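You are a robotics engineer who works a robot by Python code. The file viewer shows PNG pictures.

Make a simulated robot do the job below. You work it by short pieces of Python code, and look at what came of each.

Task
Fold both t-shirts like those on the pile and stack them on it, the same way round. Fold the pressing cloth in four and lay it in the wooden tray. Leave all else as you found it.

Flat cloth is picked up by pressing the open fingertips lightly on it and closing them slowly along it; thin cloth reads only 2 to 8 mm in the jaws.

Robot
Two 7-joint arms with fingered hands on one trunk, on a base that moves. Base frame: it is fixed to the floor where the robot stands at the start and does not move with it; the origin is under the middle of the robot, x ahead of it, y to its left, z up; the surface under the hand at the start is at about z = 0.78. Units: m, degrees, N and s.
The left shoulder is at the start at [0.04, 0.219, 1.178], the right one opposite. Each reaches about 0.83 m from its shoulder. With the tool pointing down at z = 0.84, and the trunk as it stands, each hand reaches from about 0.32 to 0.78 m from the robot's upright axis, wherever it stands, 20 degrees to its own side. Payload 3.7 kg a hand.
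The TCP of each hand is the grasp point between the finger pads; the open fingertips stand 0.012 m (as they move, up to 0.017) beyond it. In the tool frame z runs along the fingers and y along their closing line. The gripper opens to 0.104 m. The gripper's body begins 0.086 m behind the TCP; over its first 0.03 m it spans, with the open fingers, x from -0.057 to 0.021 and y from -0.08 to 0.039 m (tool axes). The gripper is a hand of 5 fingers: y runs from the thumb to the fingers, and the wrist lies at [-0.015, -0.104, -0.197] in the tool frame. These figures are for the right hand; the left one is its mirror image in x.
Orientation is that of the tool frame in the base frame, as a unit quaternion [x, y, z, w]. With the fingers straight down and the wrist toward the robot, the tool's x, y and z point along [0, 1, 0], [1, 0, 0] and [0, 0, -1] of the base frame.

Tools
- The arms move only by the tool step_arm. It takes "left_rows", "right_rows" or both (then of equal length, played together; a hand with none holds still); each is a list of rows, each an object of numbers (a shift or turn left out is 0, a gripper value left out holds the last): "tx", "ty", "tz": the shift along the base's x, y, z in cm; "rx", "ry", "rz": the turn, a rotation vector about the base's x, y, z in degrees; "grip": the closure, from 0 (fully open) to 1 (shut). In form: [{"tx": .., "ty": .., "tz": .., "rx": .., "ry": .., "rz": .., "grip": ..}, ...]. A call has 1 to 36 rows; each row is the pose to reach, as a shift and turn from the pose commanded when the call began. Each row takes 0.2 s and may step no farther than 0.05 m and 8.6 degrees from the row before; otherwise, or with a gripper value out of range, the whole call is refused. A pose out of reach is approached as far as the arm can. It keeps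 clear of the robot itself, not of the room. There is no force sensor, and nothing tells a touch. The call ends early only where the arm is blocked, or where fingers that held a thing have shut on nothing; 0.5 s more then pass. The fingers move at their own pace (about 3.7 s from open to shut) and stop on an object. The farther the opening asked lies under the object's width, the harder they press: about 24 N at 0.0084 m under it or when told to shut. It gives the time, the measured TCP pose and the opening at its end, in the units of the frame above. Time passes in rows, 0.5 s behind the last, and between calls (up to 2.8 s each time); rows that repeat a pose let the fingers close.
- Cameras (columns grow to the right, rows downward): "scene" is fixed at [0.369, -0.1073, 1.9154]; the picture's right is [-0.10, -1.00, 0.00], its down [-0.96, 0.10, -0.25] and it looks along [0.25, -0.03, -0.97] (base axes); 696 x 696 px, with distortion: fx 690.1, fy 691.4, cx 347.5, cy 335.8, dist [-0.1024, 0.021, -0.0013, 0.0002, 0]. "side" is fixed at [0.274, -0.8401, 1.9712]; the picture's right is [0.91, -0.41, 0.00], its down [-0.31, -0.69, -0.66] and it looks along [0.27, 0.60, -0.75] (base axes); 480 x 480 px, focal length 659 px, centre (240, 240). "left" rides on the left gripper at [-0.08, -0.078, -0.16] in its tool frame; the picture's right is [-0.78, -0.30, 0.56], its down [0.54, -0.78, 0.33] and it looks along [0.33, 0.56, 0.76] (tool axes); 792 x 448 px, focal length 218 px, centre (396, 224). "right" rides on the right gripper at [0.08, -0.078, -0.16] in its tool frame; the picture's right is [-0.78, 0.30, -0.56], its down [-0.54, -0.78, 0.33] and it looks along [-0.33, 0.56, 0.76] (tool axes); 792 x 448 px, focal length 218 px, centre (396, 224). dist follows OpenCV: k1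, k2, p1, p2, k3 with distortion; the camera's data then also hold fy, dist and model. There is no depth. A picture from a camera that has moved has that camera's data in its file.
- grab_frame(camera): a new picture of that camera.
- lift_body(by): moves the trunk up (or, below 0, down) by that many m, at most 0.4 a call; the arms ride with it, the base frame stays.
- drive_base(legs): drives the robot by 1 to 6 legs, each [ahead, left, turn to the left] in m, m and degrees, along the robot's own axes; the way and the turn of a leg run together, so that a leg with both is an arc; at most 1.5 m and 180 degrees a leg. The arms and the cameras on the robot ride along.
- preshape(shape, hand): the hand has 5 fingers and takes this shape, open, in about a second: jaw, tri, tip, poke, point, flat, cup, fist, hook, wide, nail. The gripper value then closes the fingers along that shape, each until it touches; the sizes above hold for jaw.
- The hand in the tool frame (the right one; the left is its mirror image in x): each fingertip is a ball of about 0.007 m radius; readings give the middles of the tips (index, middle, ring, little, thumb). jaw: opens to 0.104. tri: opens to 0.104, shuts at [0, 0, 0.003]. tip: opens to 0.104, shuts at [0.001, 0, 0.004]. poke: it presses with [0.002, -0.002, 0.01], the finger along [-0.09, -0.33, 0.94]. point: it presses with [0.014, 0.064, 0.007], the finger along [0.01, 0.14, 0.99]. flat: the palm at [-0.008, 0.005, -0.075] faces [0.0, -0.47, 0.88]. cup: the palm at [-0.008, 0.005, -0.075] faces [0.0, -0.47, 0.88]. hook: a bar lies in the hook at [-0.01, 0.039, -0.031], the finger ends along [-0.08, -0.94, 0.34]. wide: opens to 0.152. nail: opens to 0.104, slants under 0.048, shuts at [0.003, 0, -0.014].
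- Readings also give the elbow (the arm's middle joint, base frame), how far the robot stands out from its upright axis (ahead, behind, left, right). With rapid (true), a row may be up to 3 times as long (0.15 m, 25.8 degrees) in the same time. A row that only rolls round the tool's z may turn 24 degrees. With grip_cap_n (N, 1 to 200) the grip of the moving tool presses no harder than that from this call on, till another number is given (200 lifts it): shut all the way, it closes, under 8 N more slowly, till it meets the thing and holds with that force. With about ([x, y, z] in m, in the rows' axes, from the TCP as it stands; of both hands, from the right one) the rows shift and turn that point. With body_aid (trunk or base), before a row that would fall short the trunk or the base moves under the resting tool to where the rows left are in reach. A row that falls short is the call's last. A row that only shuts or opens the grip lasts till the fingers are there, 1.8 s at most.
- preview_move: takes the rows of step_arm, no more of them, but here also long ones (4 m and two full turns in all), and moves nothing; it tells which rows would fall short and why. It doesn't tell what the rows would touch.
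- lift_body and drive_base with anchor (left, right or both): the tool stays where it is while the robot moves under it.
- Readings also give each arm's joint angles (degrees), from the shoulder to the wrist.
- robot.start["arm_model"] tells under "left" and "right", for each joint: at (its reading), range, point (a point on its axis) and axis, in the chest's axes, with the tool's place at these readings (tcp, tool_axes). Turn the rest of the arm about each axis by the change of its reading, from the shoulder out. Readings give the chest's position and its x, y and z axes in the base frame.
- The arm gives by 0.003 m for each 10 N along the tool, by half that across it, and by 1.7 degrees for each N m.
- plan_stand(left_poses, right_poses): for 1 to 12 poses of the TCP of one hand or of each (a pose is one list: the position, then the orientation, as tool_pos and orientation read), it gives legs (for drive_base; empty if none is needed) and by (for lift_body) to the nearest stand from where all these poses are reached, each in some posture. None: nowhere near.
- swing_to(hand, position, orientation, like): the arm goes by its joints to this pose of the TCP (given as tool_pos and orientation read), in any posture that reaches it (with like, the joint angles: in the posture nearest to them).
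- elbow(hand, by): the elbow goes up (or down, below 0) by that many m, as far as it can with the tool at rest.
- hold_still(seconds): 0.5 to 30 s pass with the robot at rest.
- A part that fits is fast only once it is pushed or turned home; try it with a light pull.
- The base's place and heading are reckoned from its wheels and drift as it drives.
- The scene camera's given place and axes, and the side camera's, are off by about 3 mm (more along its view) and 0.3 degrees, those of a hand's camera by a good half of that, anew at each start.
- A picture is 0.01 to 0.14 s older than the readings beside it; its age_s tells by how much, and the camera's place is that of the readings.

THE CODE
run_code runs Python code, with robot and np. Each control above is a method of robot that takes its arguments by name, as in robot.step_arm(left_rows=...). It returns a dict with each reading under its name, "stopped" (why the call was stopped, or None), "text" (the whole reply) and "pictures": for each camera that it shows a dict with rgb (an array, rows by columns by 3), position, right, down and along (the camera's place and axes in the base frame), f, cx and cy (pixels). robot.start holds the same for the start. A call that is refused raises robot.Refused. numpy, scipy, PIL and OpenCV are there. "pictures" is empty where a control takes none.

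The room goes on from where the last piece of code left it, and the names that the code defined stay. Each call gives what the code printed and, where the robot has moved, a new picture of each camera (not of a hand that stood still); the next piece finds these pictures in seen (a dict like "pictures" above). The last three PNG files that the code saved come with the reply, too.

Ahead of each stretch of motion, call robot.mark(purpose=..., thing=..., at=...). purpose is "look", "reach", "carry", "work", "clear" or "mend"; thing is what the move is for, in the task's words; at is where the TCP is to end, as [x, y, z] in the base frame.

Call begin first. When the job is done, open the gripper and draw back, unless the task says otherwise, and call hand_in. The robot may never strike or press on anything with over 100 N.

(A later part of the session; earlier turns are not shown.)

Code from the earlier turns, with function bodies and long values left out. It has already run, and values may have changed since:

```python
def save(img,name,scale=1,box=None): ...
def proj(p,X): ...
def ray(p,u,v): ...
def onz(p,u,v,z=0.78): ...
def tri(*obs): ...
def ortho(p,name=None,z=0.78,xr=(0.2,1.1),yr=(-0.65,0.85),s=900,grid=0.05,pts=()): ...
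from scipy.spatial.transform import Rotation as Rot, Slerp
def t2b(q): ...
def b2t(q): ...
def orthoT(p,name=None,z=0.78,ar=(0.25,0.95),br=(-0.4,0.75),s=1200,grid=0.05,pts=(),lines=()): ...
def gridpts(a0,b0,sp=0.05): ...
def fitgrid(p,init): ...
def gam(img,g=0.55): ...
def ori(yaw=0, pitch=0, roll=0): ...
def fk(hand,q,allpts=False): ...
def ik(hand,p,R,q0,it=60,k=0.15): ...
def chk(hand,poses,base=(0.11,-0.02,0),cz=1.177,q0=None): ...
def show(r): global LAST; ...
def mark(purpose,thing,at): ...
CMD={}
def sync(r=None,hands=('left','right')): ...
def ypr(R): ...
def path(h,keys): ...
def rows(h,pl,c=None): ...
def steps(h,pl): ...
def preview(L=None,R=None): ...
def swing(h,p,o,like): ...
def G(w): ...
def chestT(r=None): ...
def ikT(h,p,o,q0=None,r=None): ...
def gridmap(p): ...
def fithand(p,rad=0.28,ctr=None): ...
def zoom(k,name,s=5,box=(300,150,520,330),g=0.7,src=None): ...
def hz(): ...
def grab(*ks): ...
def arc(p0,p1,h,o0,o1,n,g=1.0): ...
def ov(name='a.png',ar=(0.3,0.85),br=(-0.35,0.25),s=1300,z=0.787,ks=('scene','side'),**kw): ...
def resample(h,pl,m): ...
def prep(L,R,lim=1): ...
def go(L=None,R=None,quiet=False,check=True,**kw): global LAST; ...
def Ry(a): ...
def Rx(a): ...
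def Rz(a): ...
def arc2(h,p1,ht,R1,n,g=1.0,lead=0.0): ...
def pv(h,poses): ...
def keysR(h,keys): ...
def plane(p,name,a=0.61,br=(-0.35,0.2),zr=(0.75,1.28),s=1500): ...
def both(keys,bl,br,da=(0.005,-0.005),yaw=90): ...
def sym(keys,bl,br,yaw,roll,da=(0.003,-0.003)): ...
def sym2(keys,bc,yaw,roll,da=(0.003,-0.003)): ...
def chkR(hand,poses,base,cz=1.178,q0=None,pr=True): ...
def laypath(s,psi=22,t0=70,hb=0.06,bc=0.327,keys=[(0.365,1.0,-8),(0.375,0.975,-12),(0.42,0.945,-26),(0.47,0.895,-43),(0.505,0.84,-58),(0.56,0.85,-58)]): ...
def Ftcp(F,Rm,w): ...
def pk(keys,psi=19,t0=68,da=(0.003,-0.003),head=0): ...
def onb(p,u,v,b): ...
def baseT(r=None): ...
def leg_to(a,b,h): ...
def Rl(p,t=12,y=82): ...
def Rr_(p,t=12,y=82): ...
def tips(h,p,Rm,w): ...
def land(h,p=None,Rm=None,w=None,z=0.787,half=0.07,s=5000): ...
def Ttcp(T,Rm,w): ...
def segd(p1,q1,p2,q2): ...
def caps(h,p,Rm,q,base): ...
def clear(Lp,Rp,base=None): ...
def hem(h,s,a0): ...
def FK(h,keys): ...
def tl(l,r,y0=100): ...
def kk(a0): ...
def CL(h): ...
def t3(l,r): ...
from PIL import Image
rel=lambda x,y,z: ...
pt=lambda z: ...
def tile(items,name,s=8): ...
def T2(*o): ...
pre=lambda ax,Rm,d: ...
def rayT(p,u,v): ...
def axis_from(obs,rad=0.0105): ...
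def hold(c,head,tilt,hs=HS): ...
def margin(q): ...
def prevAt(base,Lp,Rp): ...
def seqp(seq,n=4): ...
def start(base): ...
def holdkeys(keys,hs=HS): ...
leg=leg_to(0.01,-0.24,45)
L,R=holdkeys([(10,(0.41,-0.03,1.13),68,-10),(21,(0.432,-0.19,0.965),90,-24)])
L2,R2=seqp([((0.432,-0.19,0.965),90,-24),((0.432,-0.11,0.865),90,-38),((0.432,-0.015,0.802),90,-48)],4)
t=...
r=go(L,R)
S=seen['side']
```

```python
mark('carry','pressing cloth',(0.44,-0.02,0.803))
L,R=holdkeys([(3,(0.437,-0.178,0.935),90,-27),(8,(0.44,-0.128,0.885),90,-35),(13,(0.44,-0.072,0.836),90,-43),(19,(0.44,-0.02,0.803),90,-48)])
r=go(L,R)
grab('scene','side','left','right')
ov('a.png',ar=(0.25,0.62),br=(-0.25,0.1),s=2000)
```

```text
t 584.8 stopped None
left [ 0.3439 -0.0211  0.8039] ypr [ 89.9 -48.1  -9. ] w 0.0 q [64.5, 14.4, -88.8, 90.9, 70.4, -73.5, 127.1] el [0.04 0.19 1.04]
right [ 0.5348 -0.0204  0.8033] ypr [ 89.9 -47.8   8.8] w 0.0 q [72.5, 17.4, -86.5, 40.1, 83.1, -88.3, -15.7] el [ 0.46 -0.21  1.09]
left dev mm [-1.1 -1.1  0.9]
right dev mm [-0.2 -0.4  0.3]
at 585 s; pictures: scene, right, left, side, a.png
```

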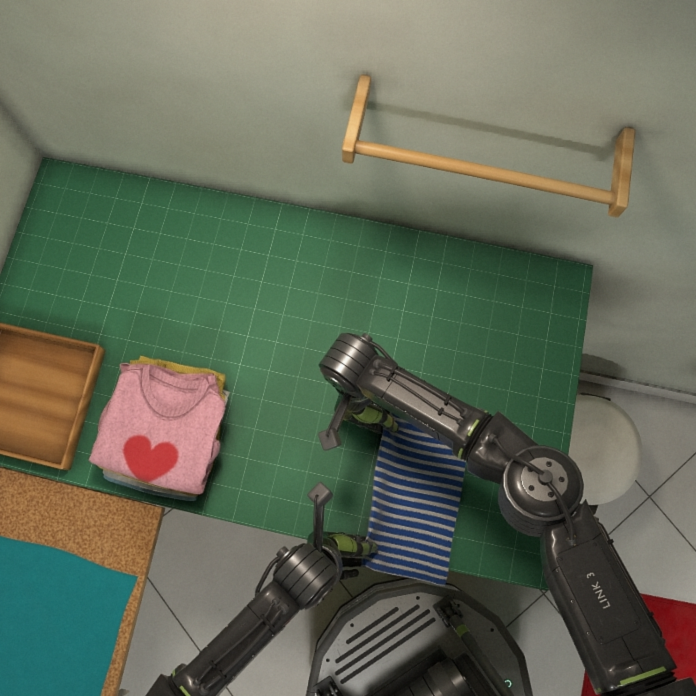

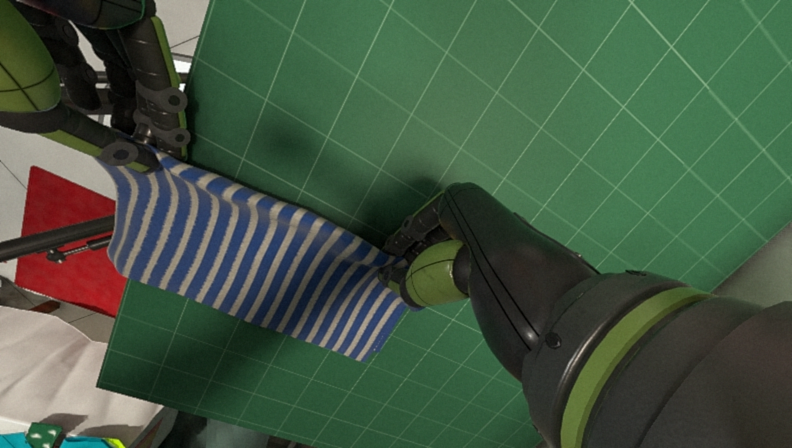

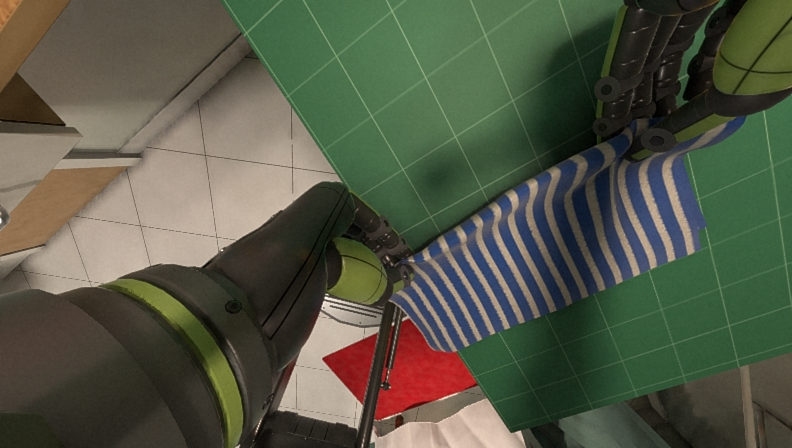

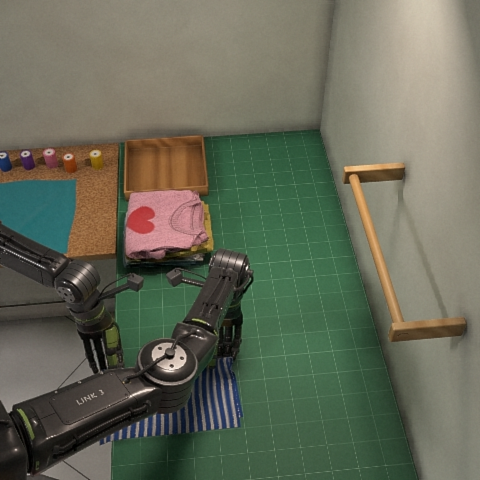

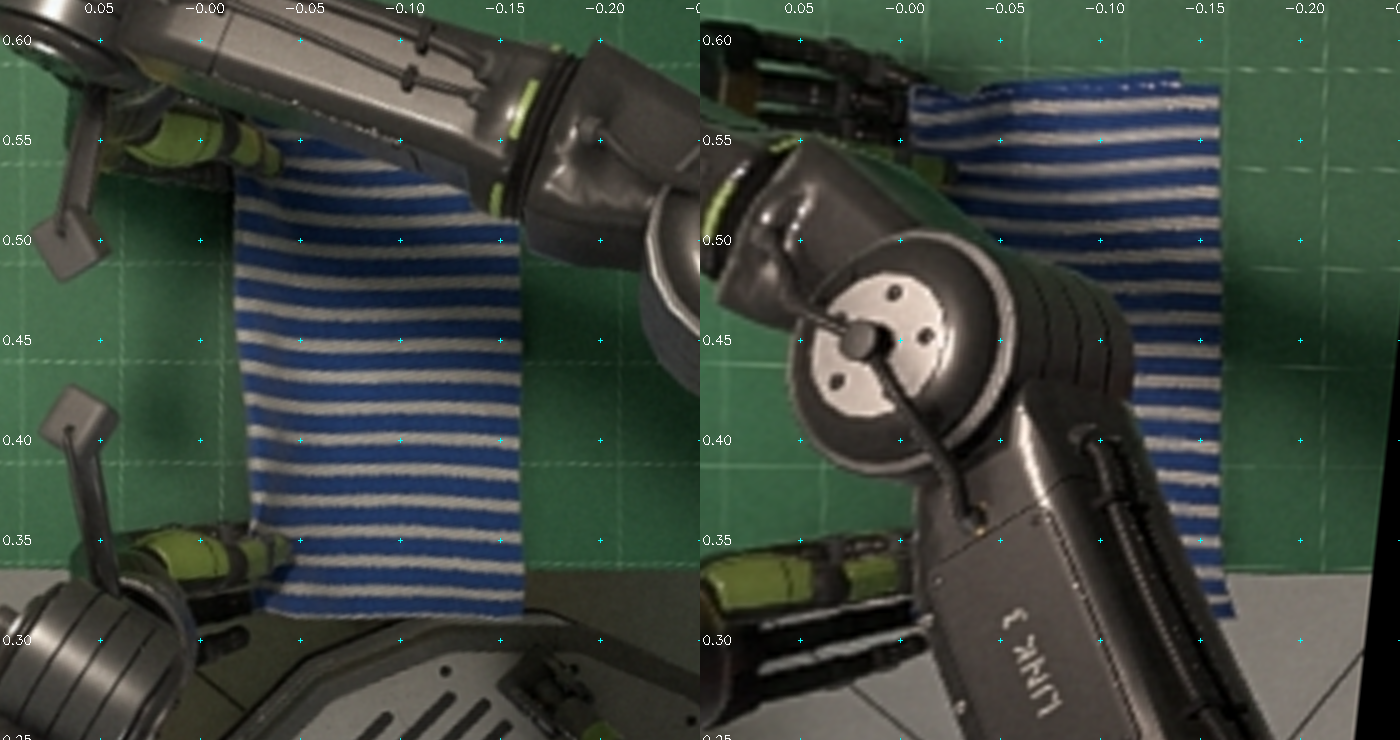

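```python
tile([(seen['left'],(700,190),80),(seen['right'],(380,320),80)],'a.png',5)
tile([(seen['left'],(430,310),70),(seen['right'],(120,215),70)],'b.png',5)
zoom('side','c.png',8,(90,345,260,455),g=0.7)
```

```text
at 585 s; pictures: a.png, b.png, c.png
```

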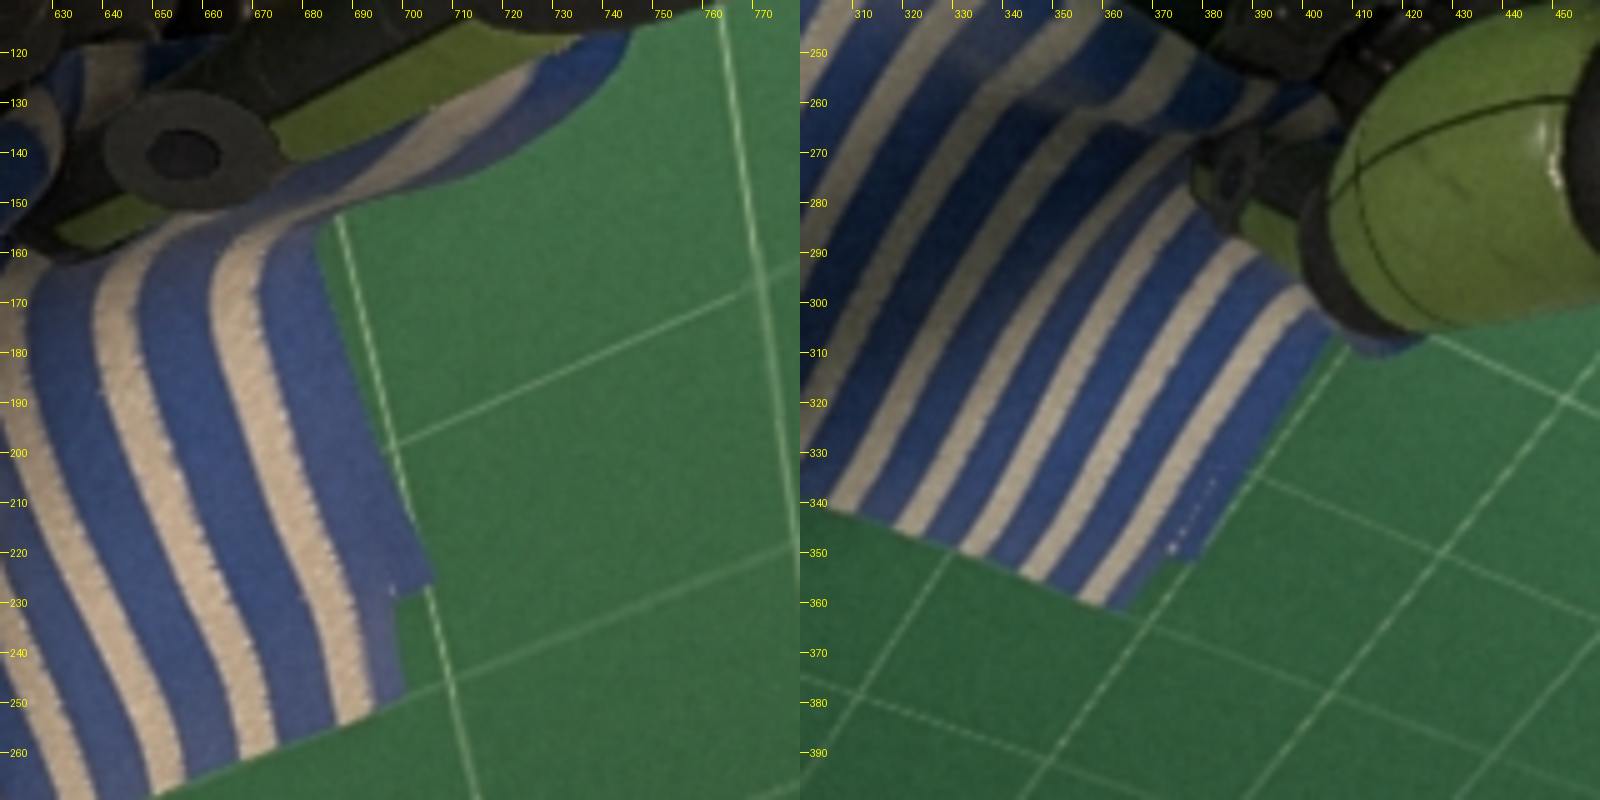

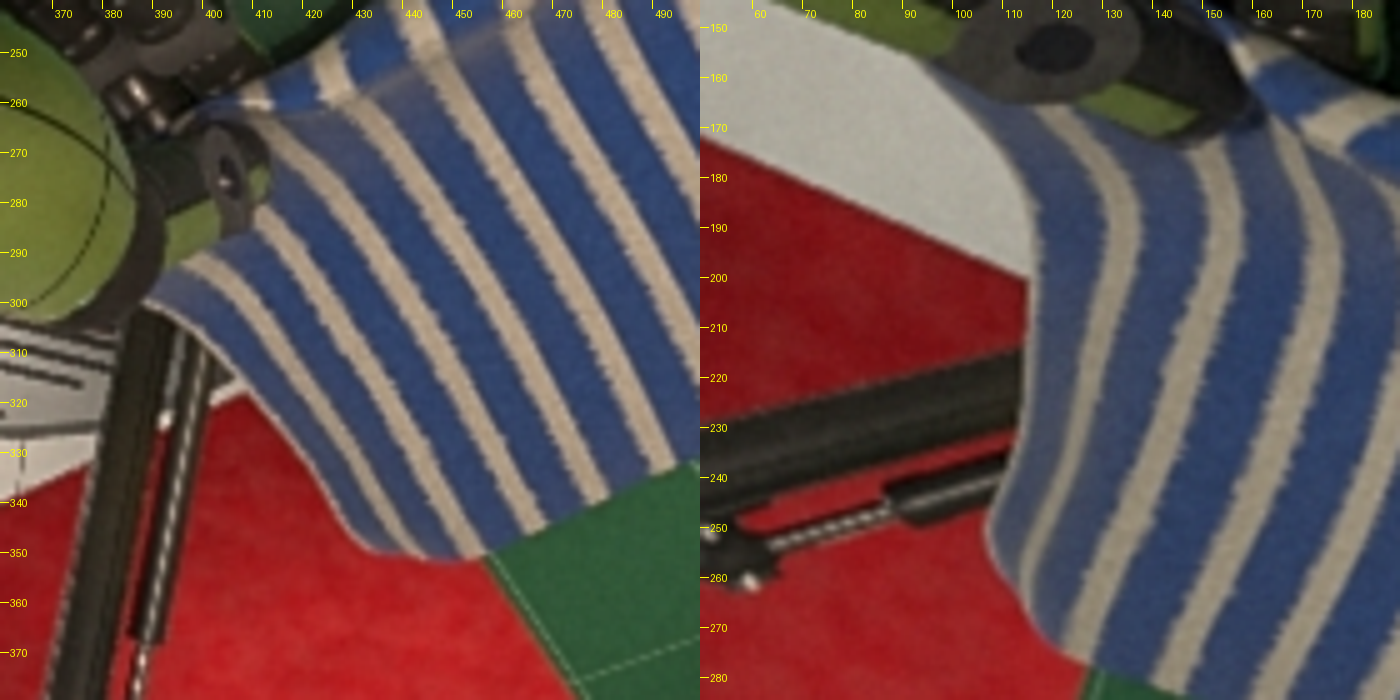

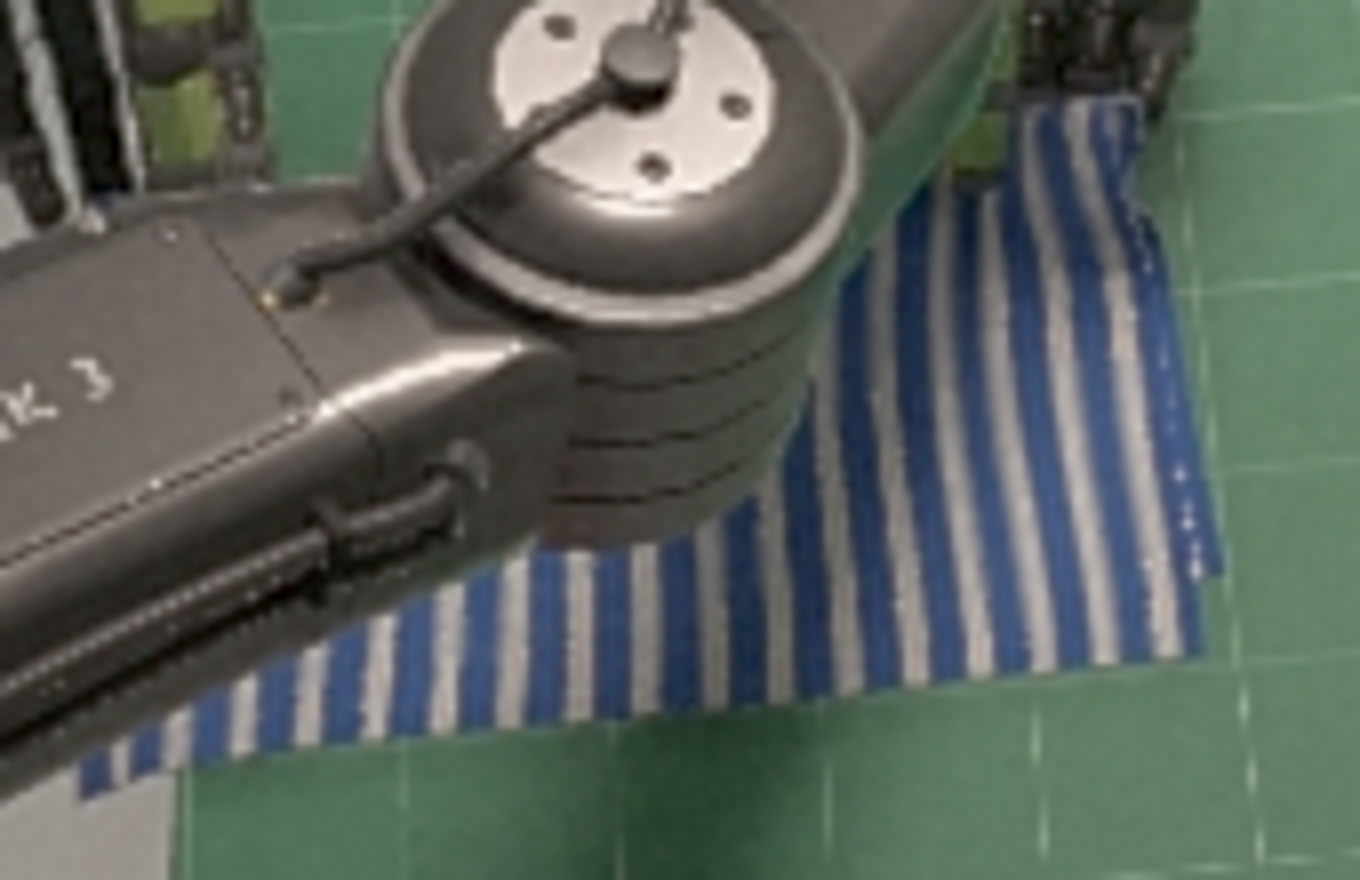

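```python
B=baseT(); Hb=Rz(B[2]); cb=np.array([B[0],B[1],0])
paths={}
for h,s in (('left',1),('right',-1)):
    c=CMD[h]; p,Rm=c['p'],c['R']; y=Rm[:,1]
    p1=p-0.009*y
    ks=[(2,p-0.004*y,Rm,G(0.012)),(5,p1,Rm,G(0.022)),(9,p1+[0,0.028,0.010],Rm,G(0.024)),(14,p1+[0.0,0.04,0.085],Rz(-8)@Rz(90)@Ry(35)@ori(0,0,-s*9),G(0.035))]
    ks+=[(23,cb+Hb@np.array([0.46,s*0.115-0.02,0.935]),Rz(58)@ori(-s*10,12,-s*5),G(0.045)),(33,cb+Hb@np.array([0.385,s*0.075,0.90]),Hb@ori(-s*19,60,0),G(0.05))]
    paths[h]=keysR(h,ks)
L,R=paths['left'],paths['right']
clear(L[4::3],R[4::3])
print(robot.preview_move(left_rows=rows('left',L),right_rows=rows('right',R))['text'][:300])
```

```text
0 0.038 ('cam', 'cam') err 0.000 0.000 | 1 0.038 ('cam', 'cam') err 0.000 0.000 | 2 0.039 ('cam', 'cam') err 0.000 0.000 | 3 0.040 ('cam', 'cam') err 0.000 0.000 | 4 0.038 ('cam', 'cam') err 0.000 0.000 | 5 0.067 ('cam', 'cam') err 0.000 0.000 | 6 0.099 ('cam', 'cam') err 0.000 0.000 | 7 0.097 ('cam', 'cam') err 0.000 0.000 | 8 0.084 ('cam', 'cam') err 0.000 0.000 | 9 0.071 ('cam', 'cam') err 0.000 0.000 | every row is in reach
left fingertips at the last pose, as now bent (base frame): [[0.251, 0.012, 0.902], [0.248, 0.028, 0.9], [0.244, 0.044, 0.907], [0.231, 0.057, 0.912], [0.243, 0.017, 0.891]]
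right fingertips at the last pose, as now bent (base frame): [[0.314, -0.107, 0.903], [0.325, -0.121, 0.
at 585 s; pictures: scene, side
```

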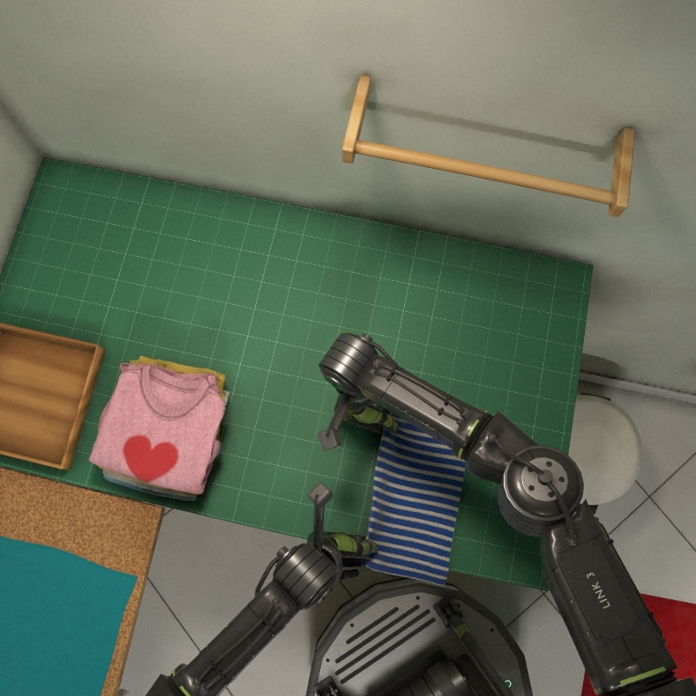

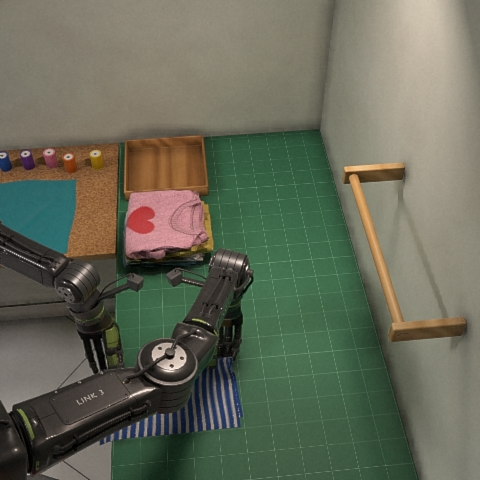

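```python
mark('clear','pressing cloth',(L[13][0]+R[13][0])/2)
r=go(L[:14],R[:14])
grab('scene','side','left','right')
ov('a.png',ar=(0.25,0.62),br=(-0.25,0.1),s=2000)
ov('b.png',ar=(0.25,0.62),br=(-0.25,0.1),s=2000,ks=('left','right'))
```

```text
t 588.2 stopped None
left [0.3448 0.013  0.8957] ypr [ 82.  -35.   -9.1] w 0.0356 q [78.0, 14.3, -87.4, 97.6, 72.7, -86.0, 125.2] el [0.06 0.21 1.11]
right [0.5349 0.0132 0.8952] ypr [ 82.2 -34.7   8.9] w 0.0335 q [79.7, 27.6, -81.8, 58.3, 87.7, -86.2, -1.8] el [ 0.49 -0.25  1.13]
left dev mm [-0.2 -0.9  1. ]
right dev mm [-0.1 -0.8  0.5]
at 588 s; pictures: scene, right, left, side, a.png, b.png
```

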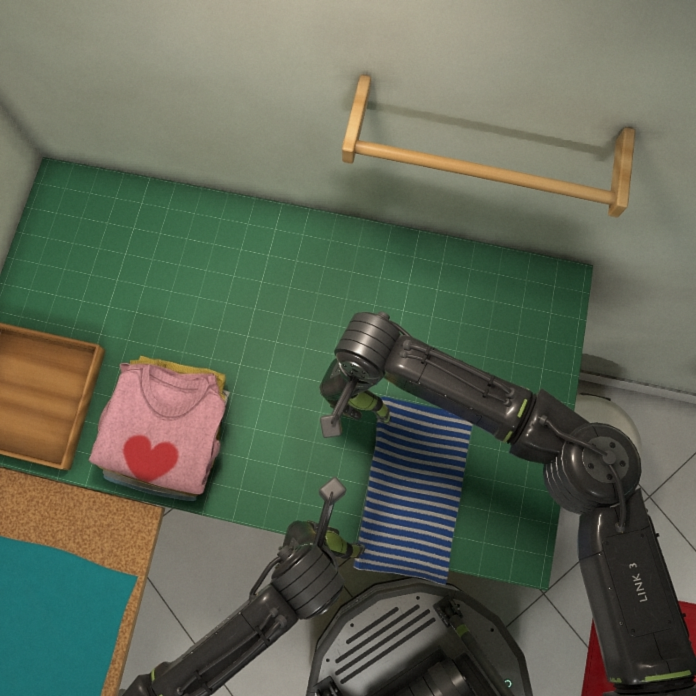

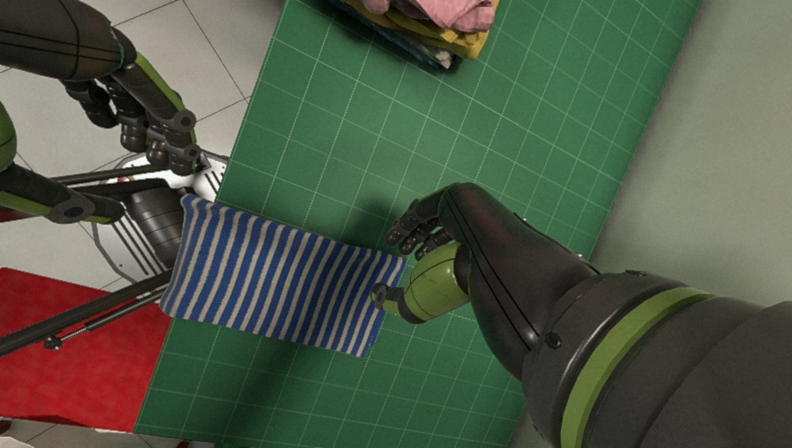

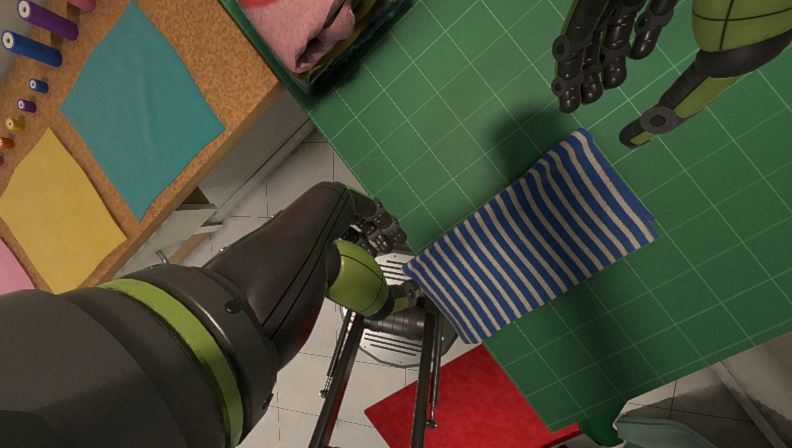

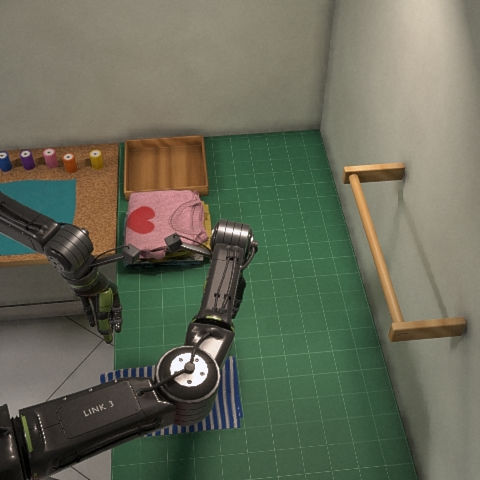

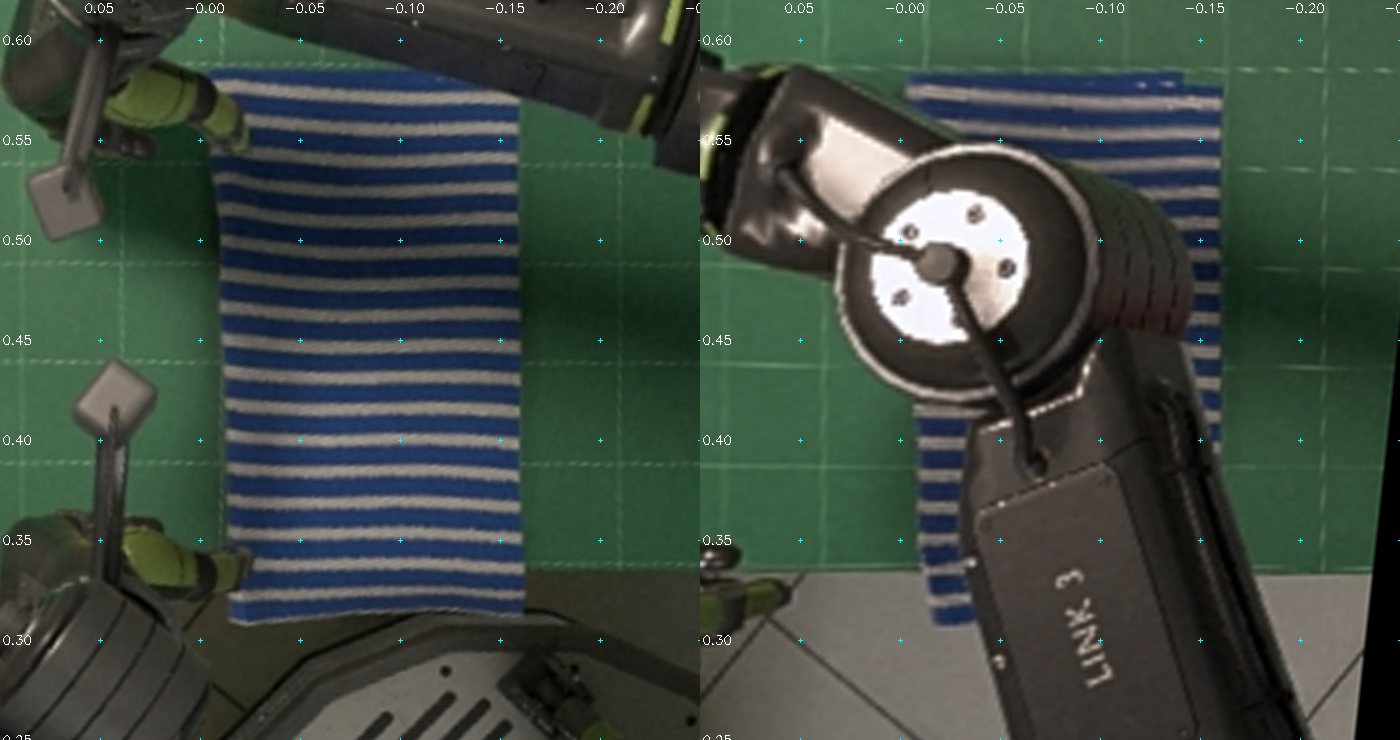

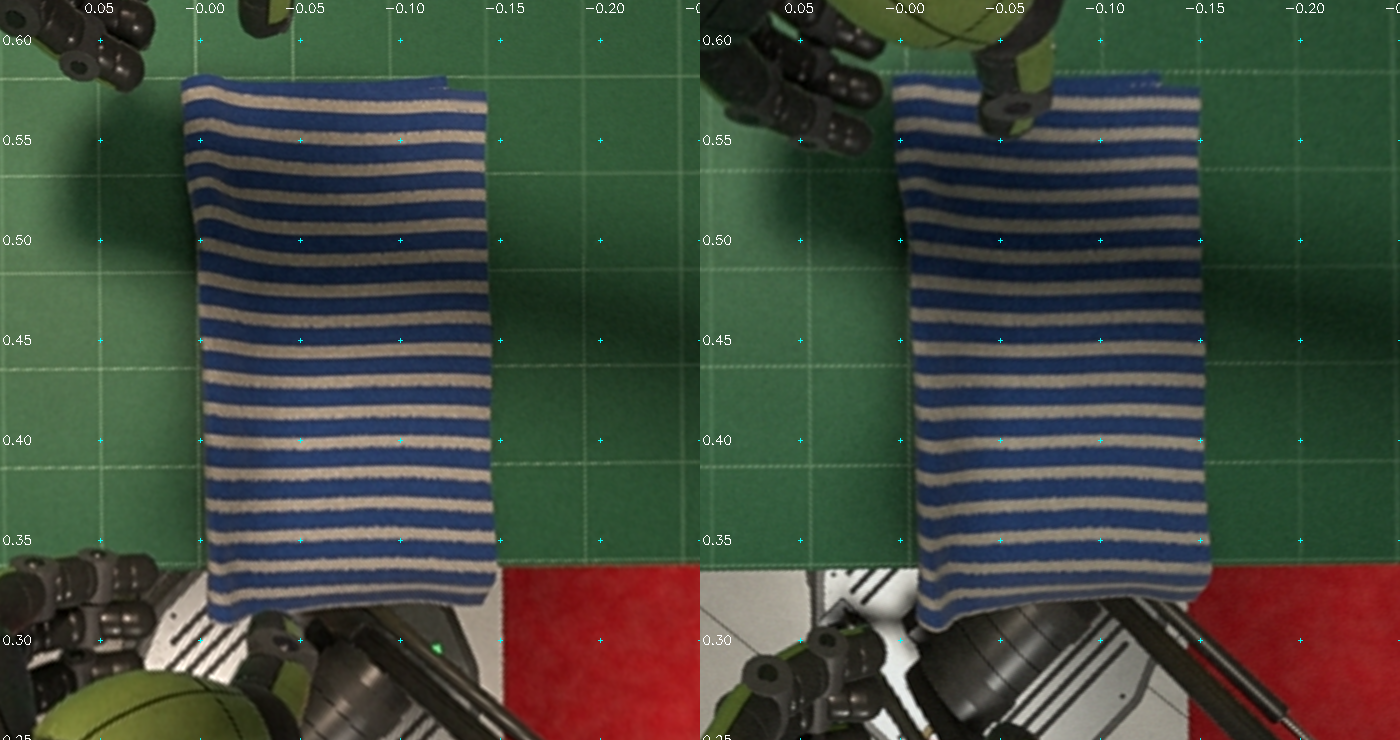

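```python
mark('reach','pressing cloth: its overhanging end',(0.328,-0.07,0.7885))
paths={}
for h,s in (('left',1),('right',-1)):
    ks=[(10,cb+Hb@np.array([0.46,s*0.115-0.02,0.935]),Rz(58)@ori(-s*10,12,-s*5),G(0.045)),(21,cb+Hb@np.array([0.36,s*0.065,0.885]),Hb@ori(-s*22,62,0),G(0.05))]
    paths[h]=keysR(h,ks)
r=go(paths['left'],paths['right'])
leg=leg_to(-0.075,-0.07,0); print(leg)
r=robot.drive_base(legs=[leg]); LAST=r; sync(r); show(r); print(baseT(),r['stopped'])
grab('scene','side','left','right')
ov('a.png',ar=(0.25,0.62),br=(-0.25,0.1),s=2000)
ov('b.png',ar=(0.25,0.62),br=(-0.25,0.1),s=2000,ks=('left','right'))
```

```text
t 593.4 stopped None
left [0.2178 0.0664 0.8864] ypr [23.1 61.9 -0. ] w 0.0489 q [51.0, 42.1, -123.7, 124.9, -74.0, -88.2, 112.7] el [-0.13  0.22  1.01]
right [ 0.3083 -0.0257  0.886 ] ypr [66.9 62.2  0.3] w 0.0484 q [13.1, 47.5, -79.8, 124.7, -86.1, -59.7, 107.6] el [ 0.39 -0.48  0.96]
left dev mm [-0.3 -0.6  1.4]
right dev mm [-2.1 -1.1  1. ]
[-0.0163, 0.1894, -45.2]
t 596.0 stopped None
left [ 0.2897 -0.0185  0.8863] ypr [-23.1  61.9  -0. ] w 0.0489 q [51.0, 42.1, -123.7, 124.9, -74.0, -88.2, 112.7] el [0.16 0.34 1.01]
right [ 0.2859 -0.1475  0.8863] ypr [20.6 62.2  0.3] w 0.0484 q [13.1, 47.5, -79.8, 124.7, -86.1, -59.7, 107.6] el [ 0.02 -0.52  0.96]
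[-0.07121081 -0.0732164  -0.8       ] None
at 596 s; pictures: scene, right, left, side, a.png, b.png
```

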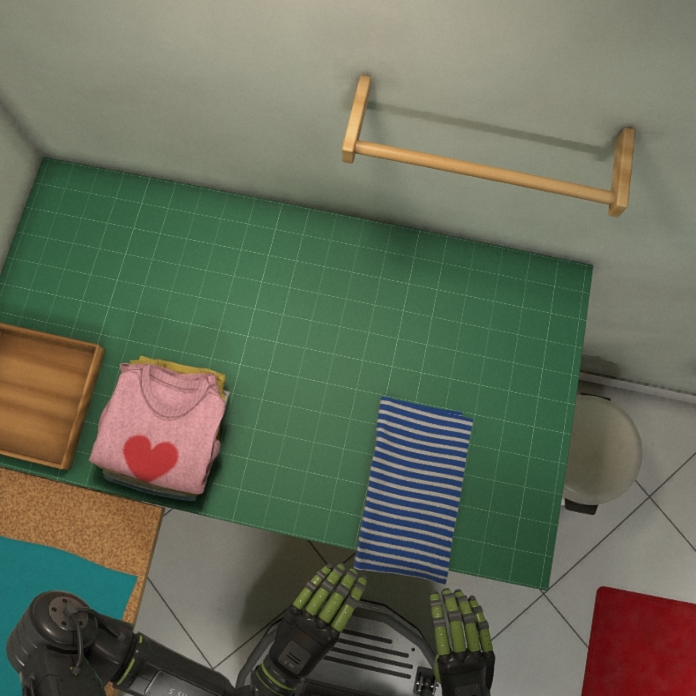

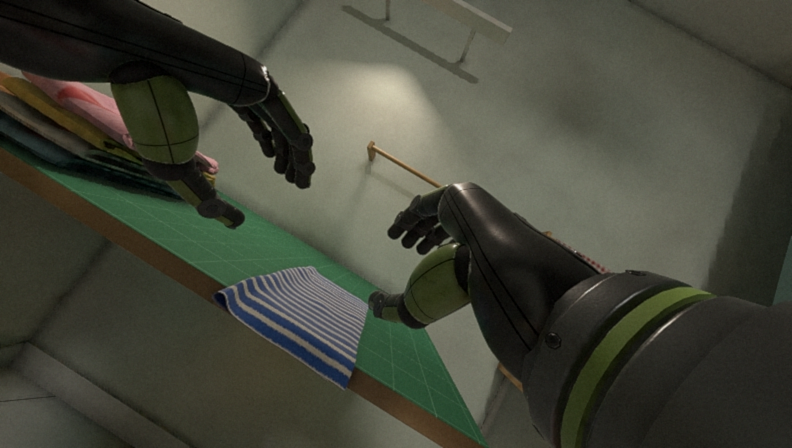

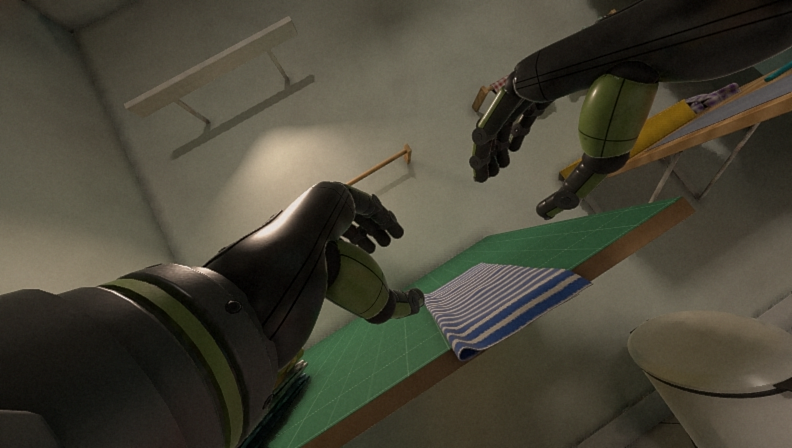

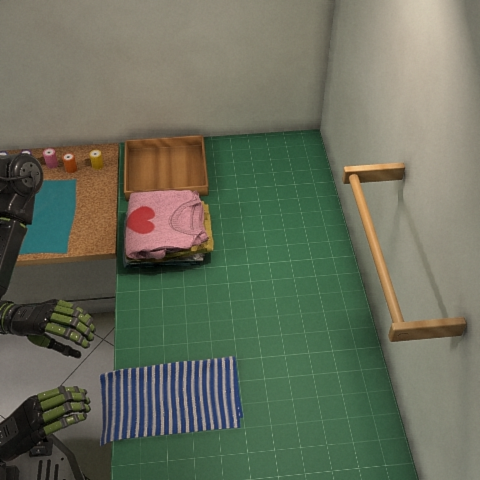

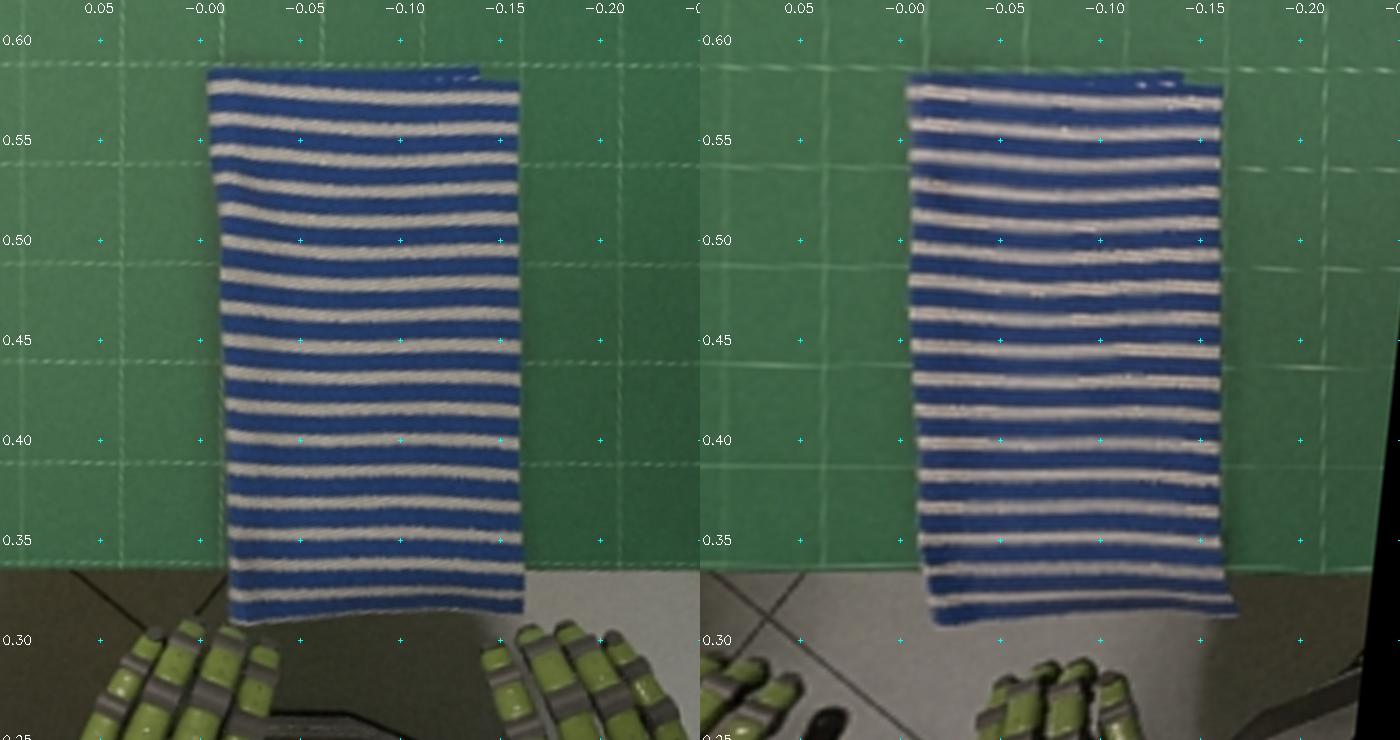

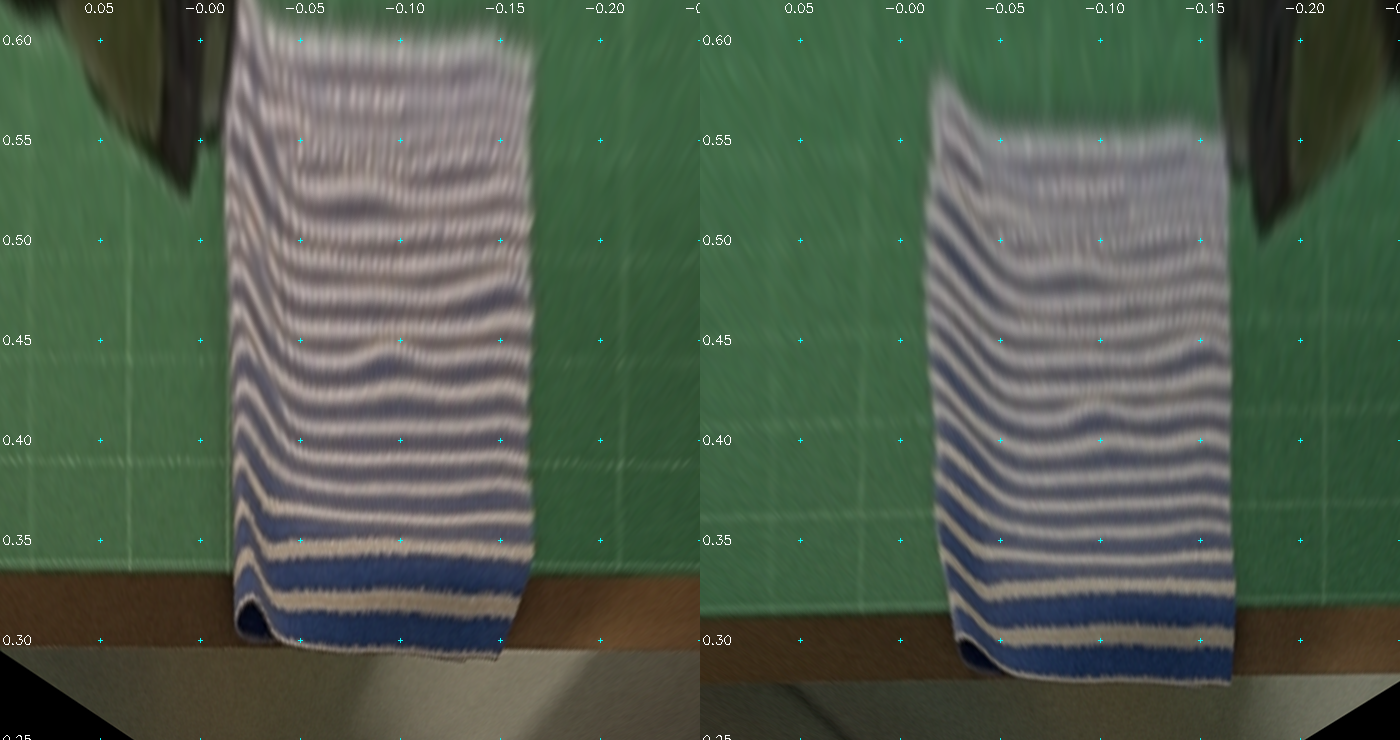

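```python
from PIL import ImageDraw
def pj(p,X):
    x=proj(p,t2b(X)); return np.array(x).ravel()[:2]
def tipsT(h,r=None):
    r=r or LAST; Rm=Rot.from_quat(r[h+'_orientation']).as_matrix()
    return [b2t(np.array(r[h+'_tool_pos'])+Rm@np.array(t)) for t in r[h+'_fingertips']]
def overlay(cam,name,box,s,pts,g=0.7):
    p=seen[cam]; a=(255*(p['rgb']/255.)**g).astype(np.uint8)
    im=Image.fromarray(a).crop(box).resize(((box[2]-box[0])*s,(box[3]-box[1])*s),Image.BICUBIC); d=ImageDraw.Draw(im)
    for x in range(box[0]//10*10+10,box[2],10):
        X=(x-box[0]+0.5)*s; d.line([(X,0),(X,8)],fill=(255,255,0)); d.text((X+2,8),str(x),fill=(255,255,0))
    for y in range(box[1]//10*10+10,box[3],10):
        Y=(y-box[1]+0.5)*s; d.line([(0,Y),(8,Y)],fill=(255,255,0)); d.text((10,Y-5),str(y),fill=(255,255,0))
    for X in pts:
        u,v=pj(p,X); U=(u-box[0]+0.5)*s; V=(v-box[1]+0.5)*s; d.line([(U-7,V),(U+7,V)],fill=(255,0,0),width=2); d.line([(U,V-7),(U,V+7)],fill=(255,0,0),width=2)
    im.save(name)
T=tipsT('left')+tipsT('right')
overlay('scene','a.png',(285,540,505,660),7,T)
overlay('side','b.png',(20,290,140,455),7,T)
tile([(seen['right'],(285,325),85),(seen['left'],(520,315),85)],'c.png',5)
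print(np.round(T,3))
```

```text
[[ 0.304 -0.032  0.911]
 [ 0.311 -0.015  0.913]
 [ 0.314  0.002  0.915]
 [ 0.311  0.018  0.922]
 [ 0.278 -0.014  0.855]
 [ 0.301 -0.135  0.912]
 [ 0.307 -0.151  0.913]
 [ 0.309 -0.167  0.914]
 [ 0.306 -0.186  0.923]
 [ 0.275 -0.153  0.856]]
at 596 s; pictures: a.png, b.png, c.png
```

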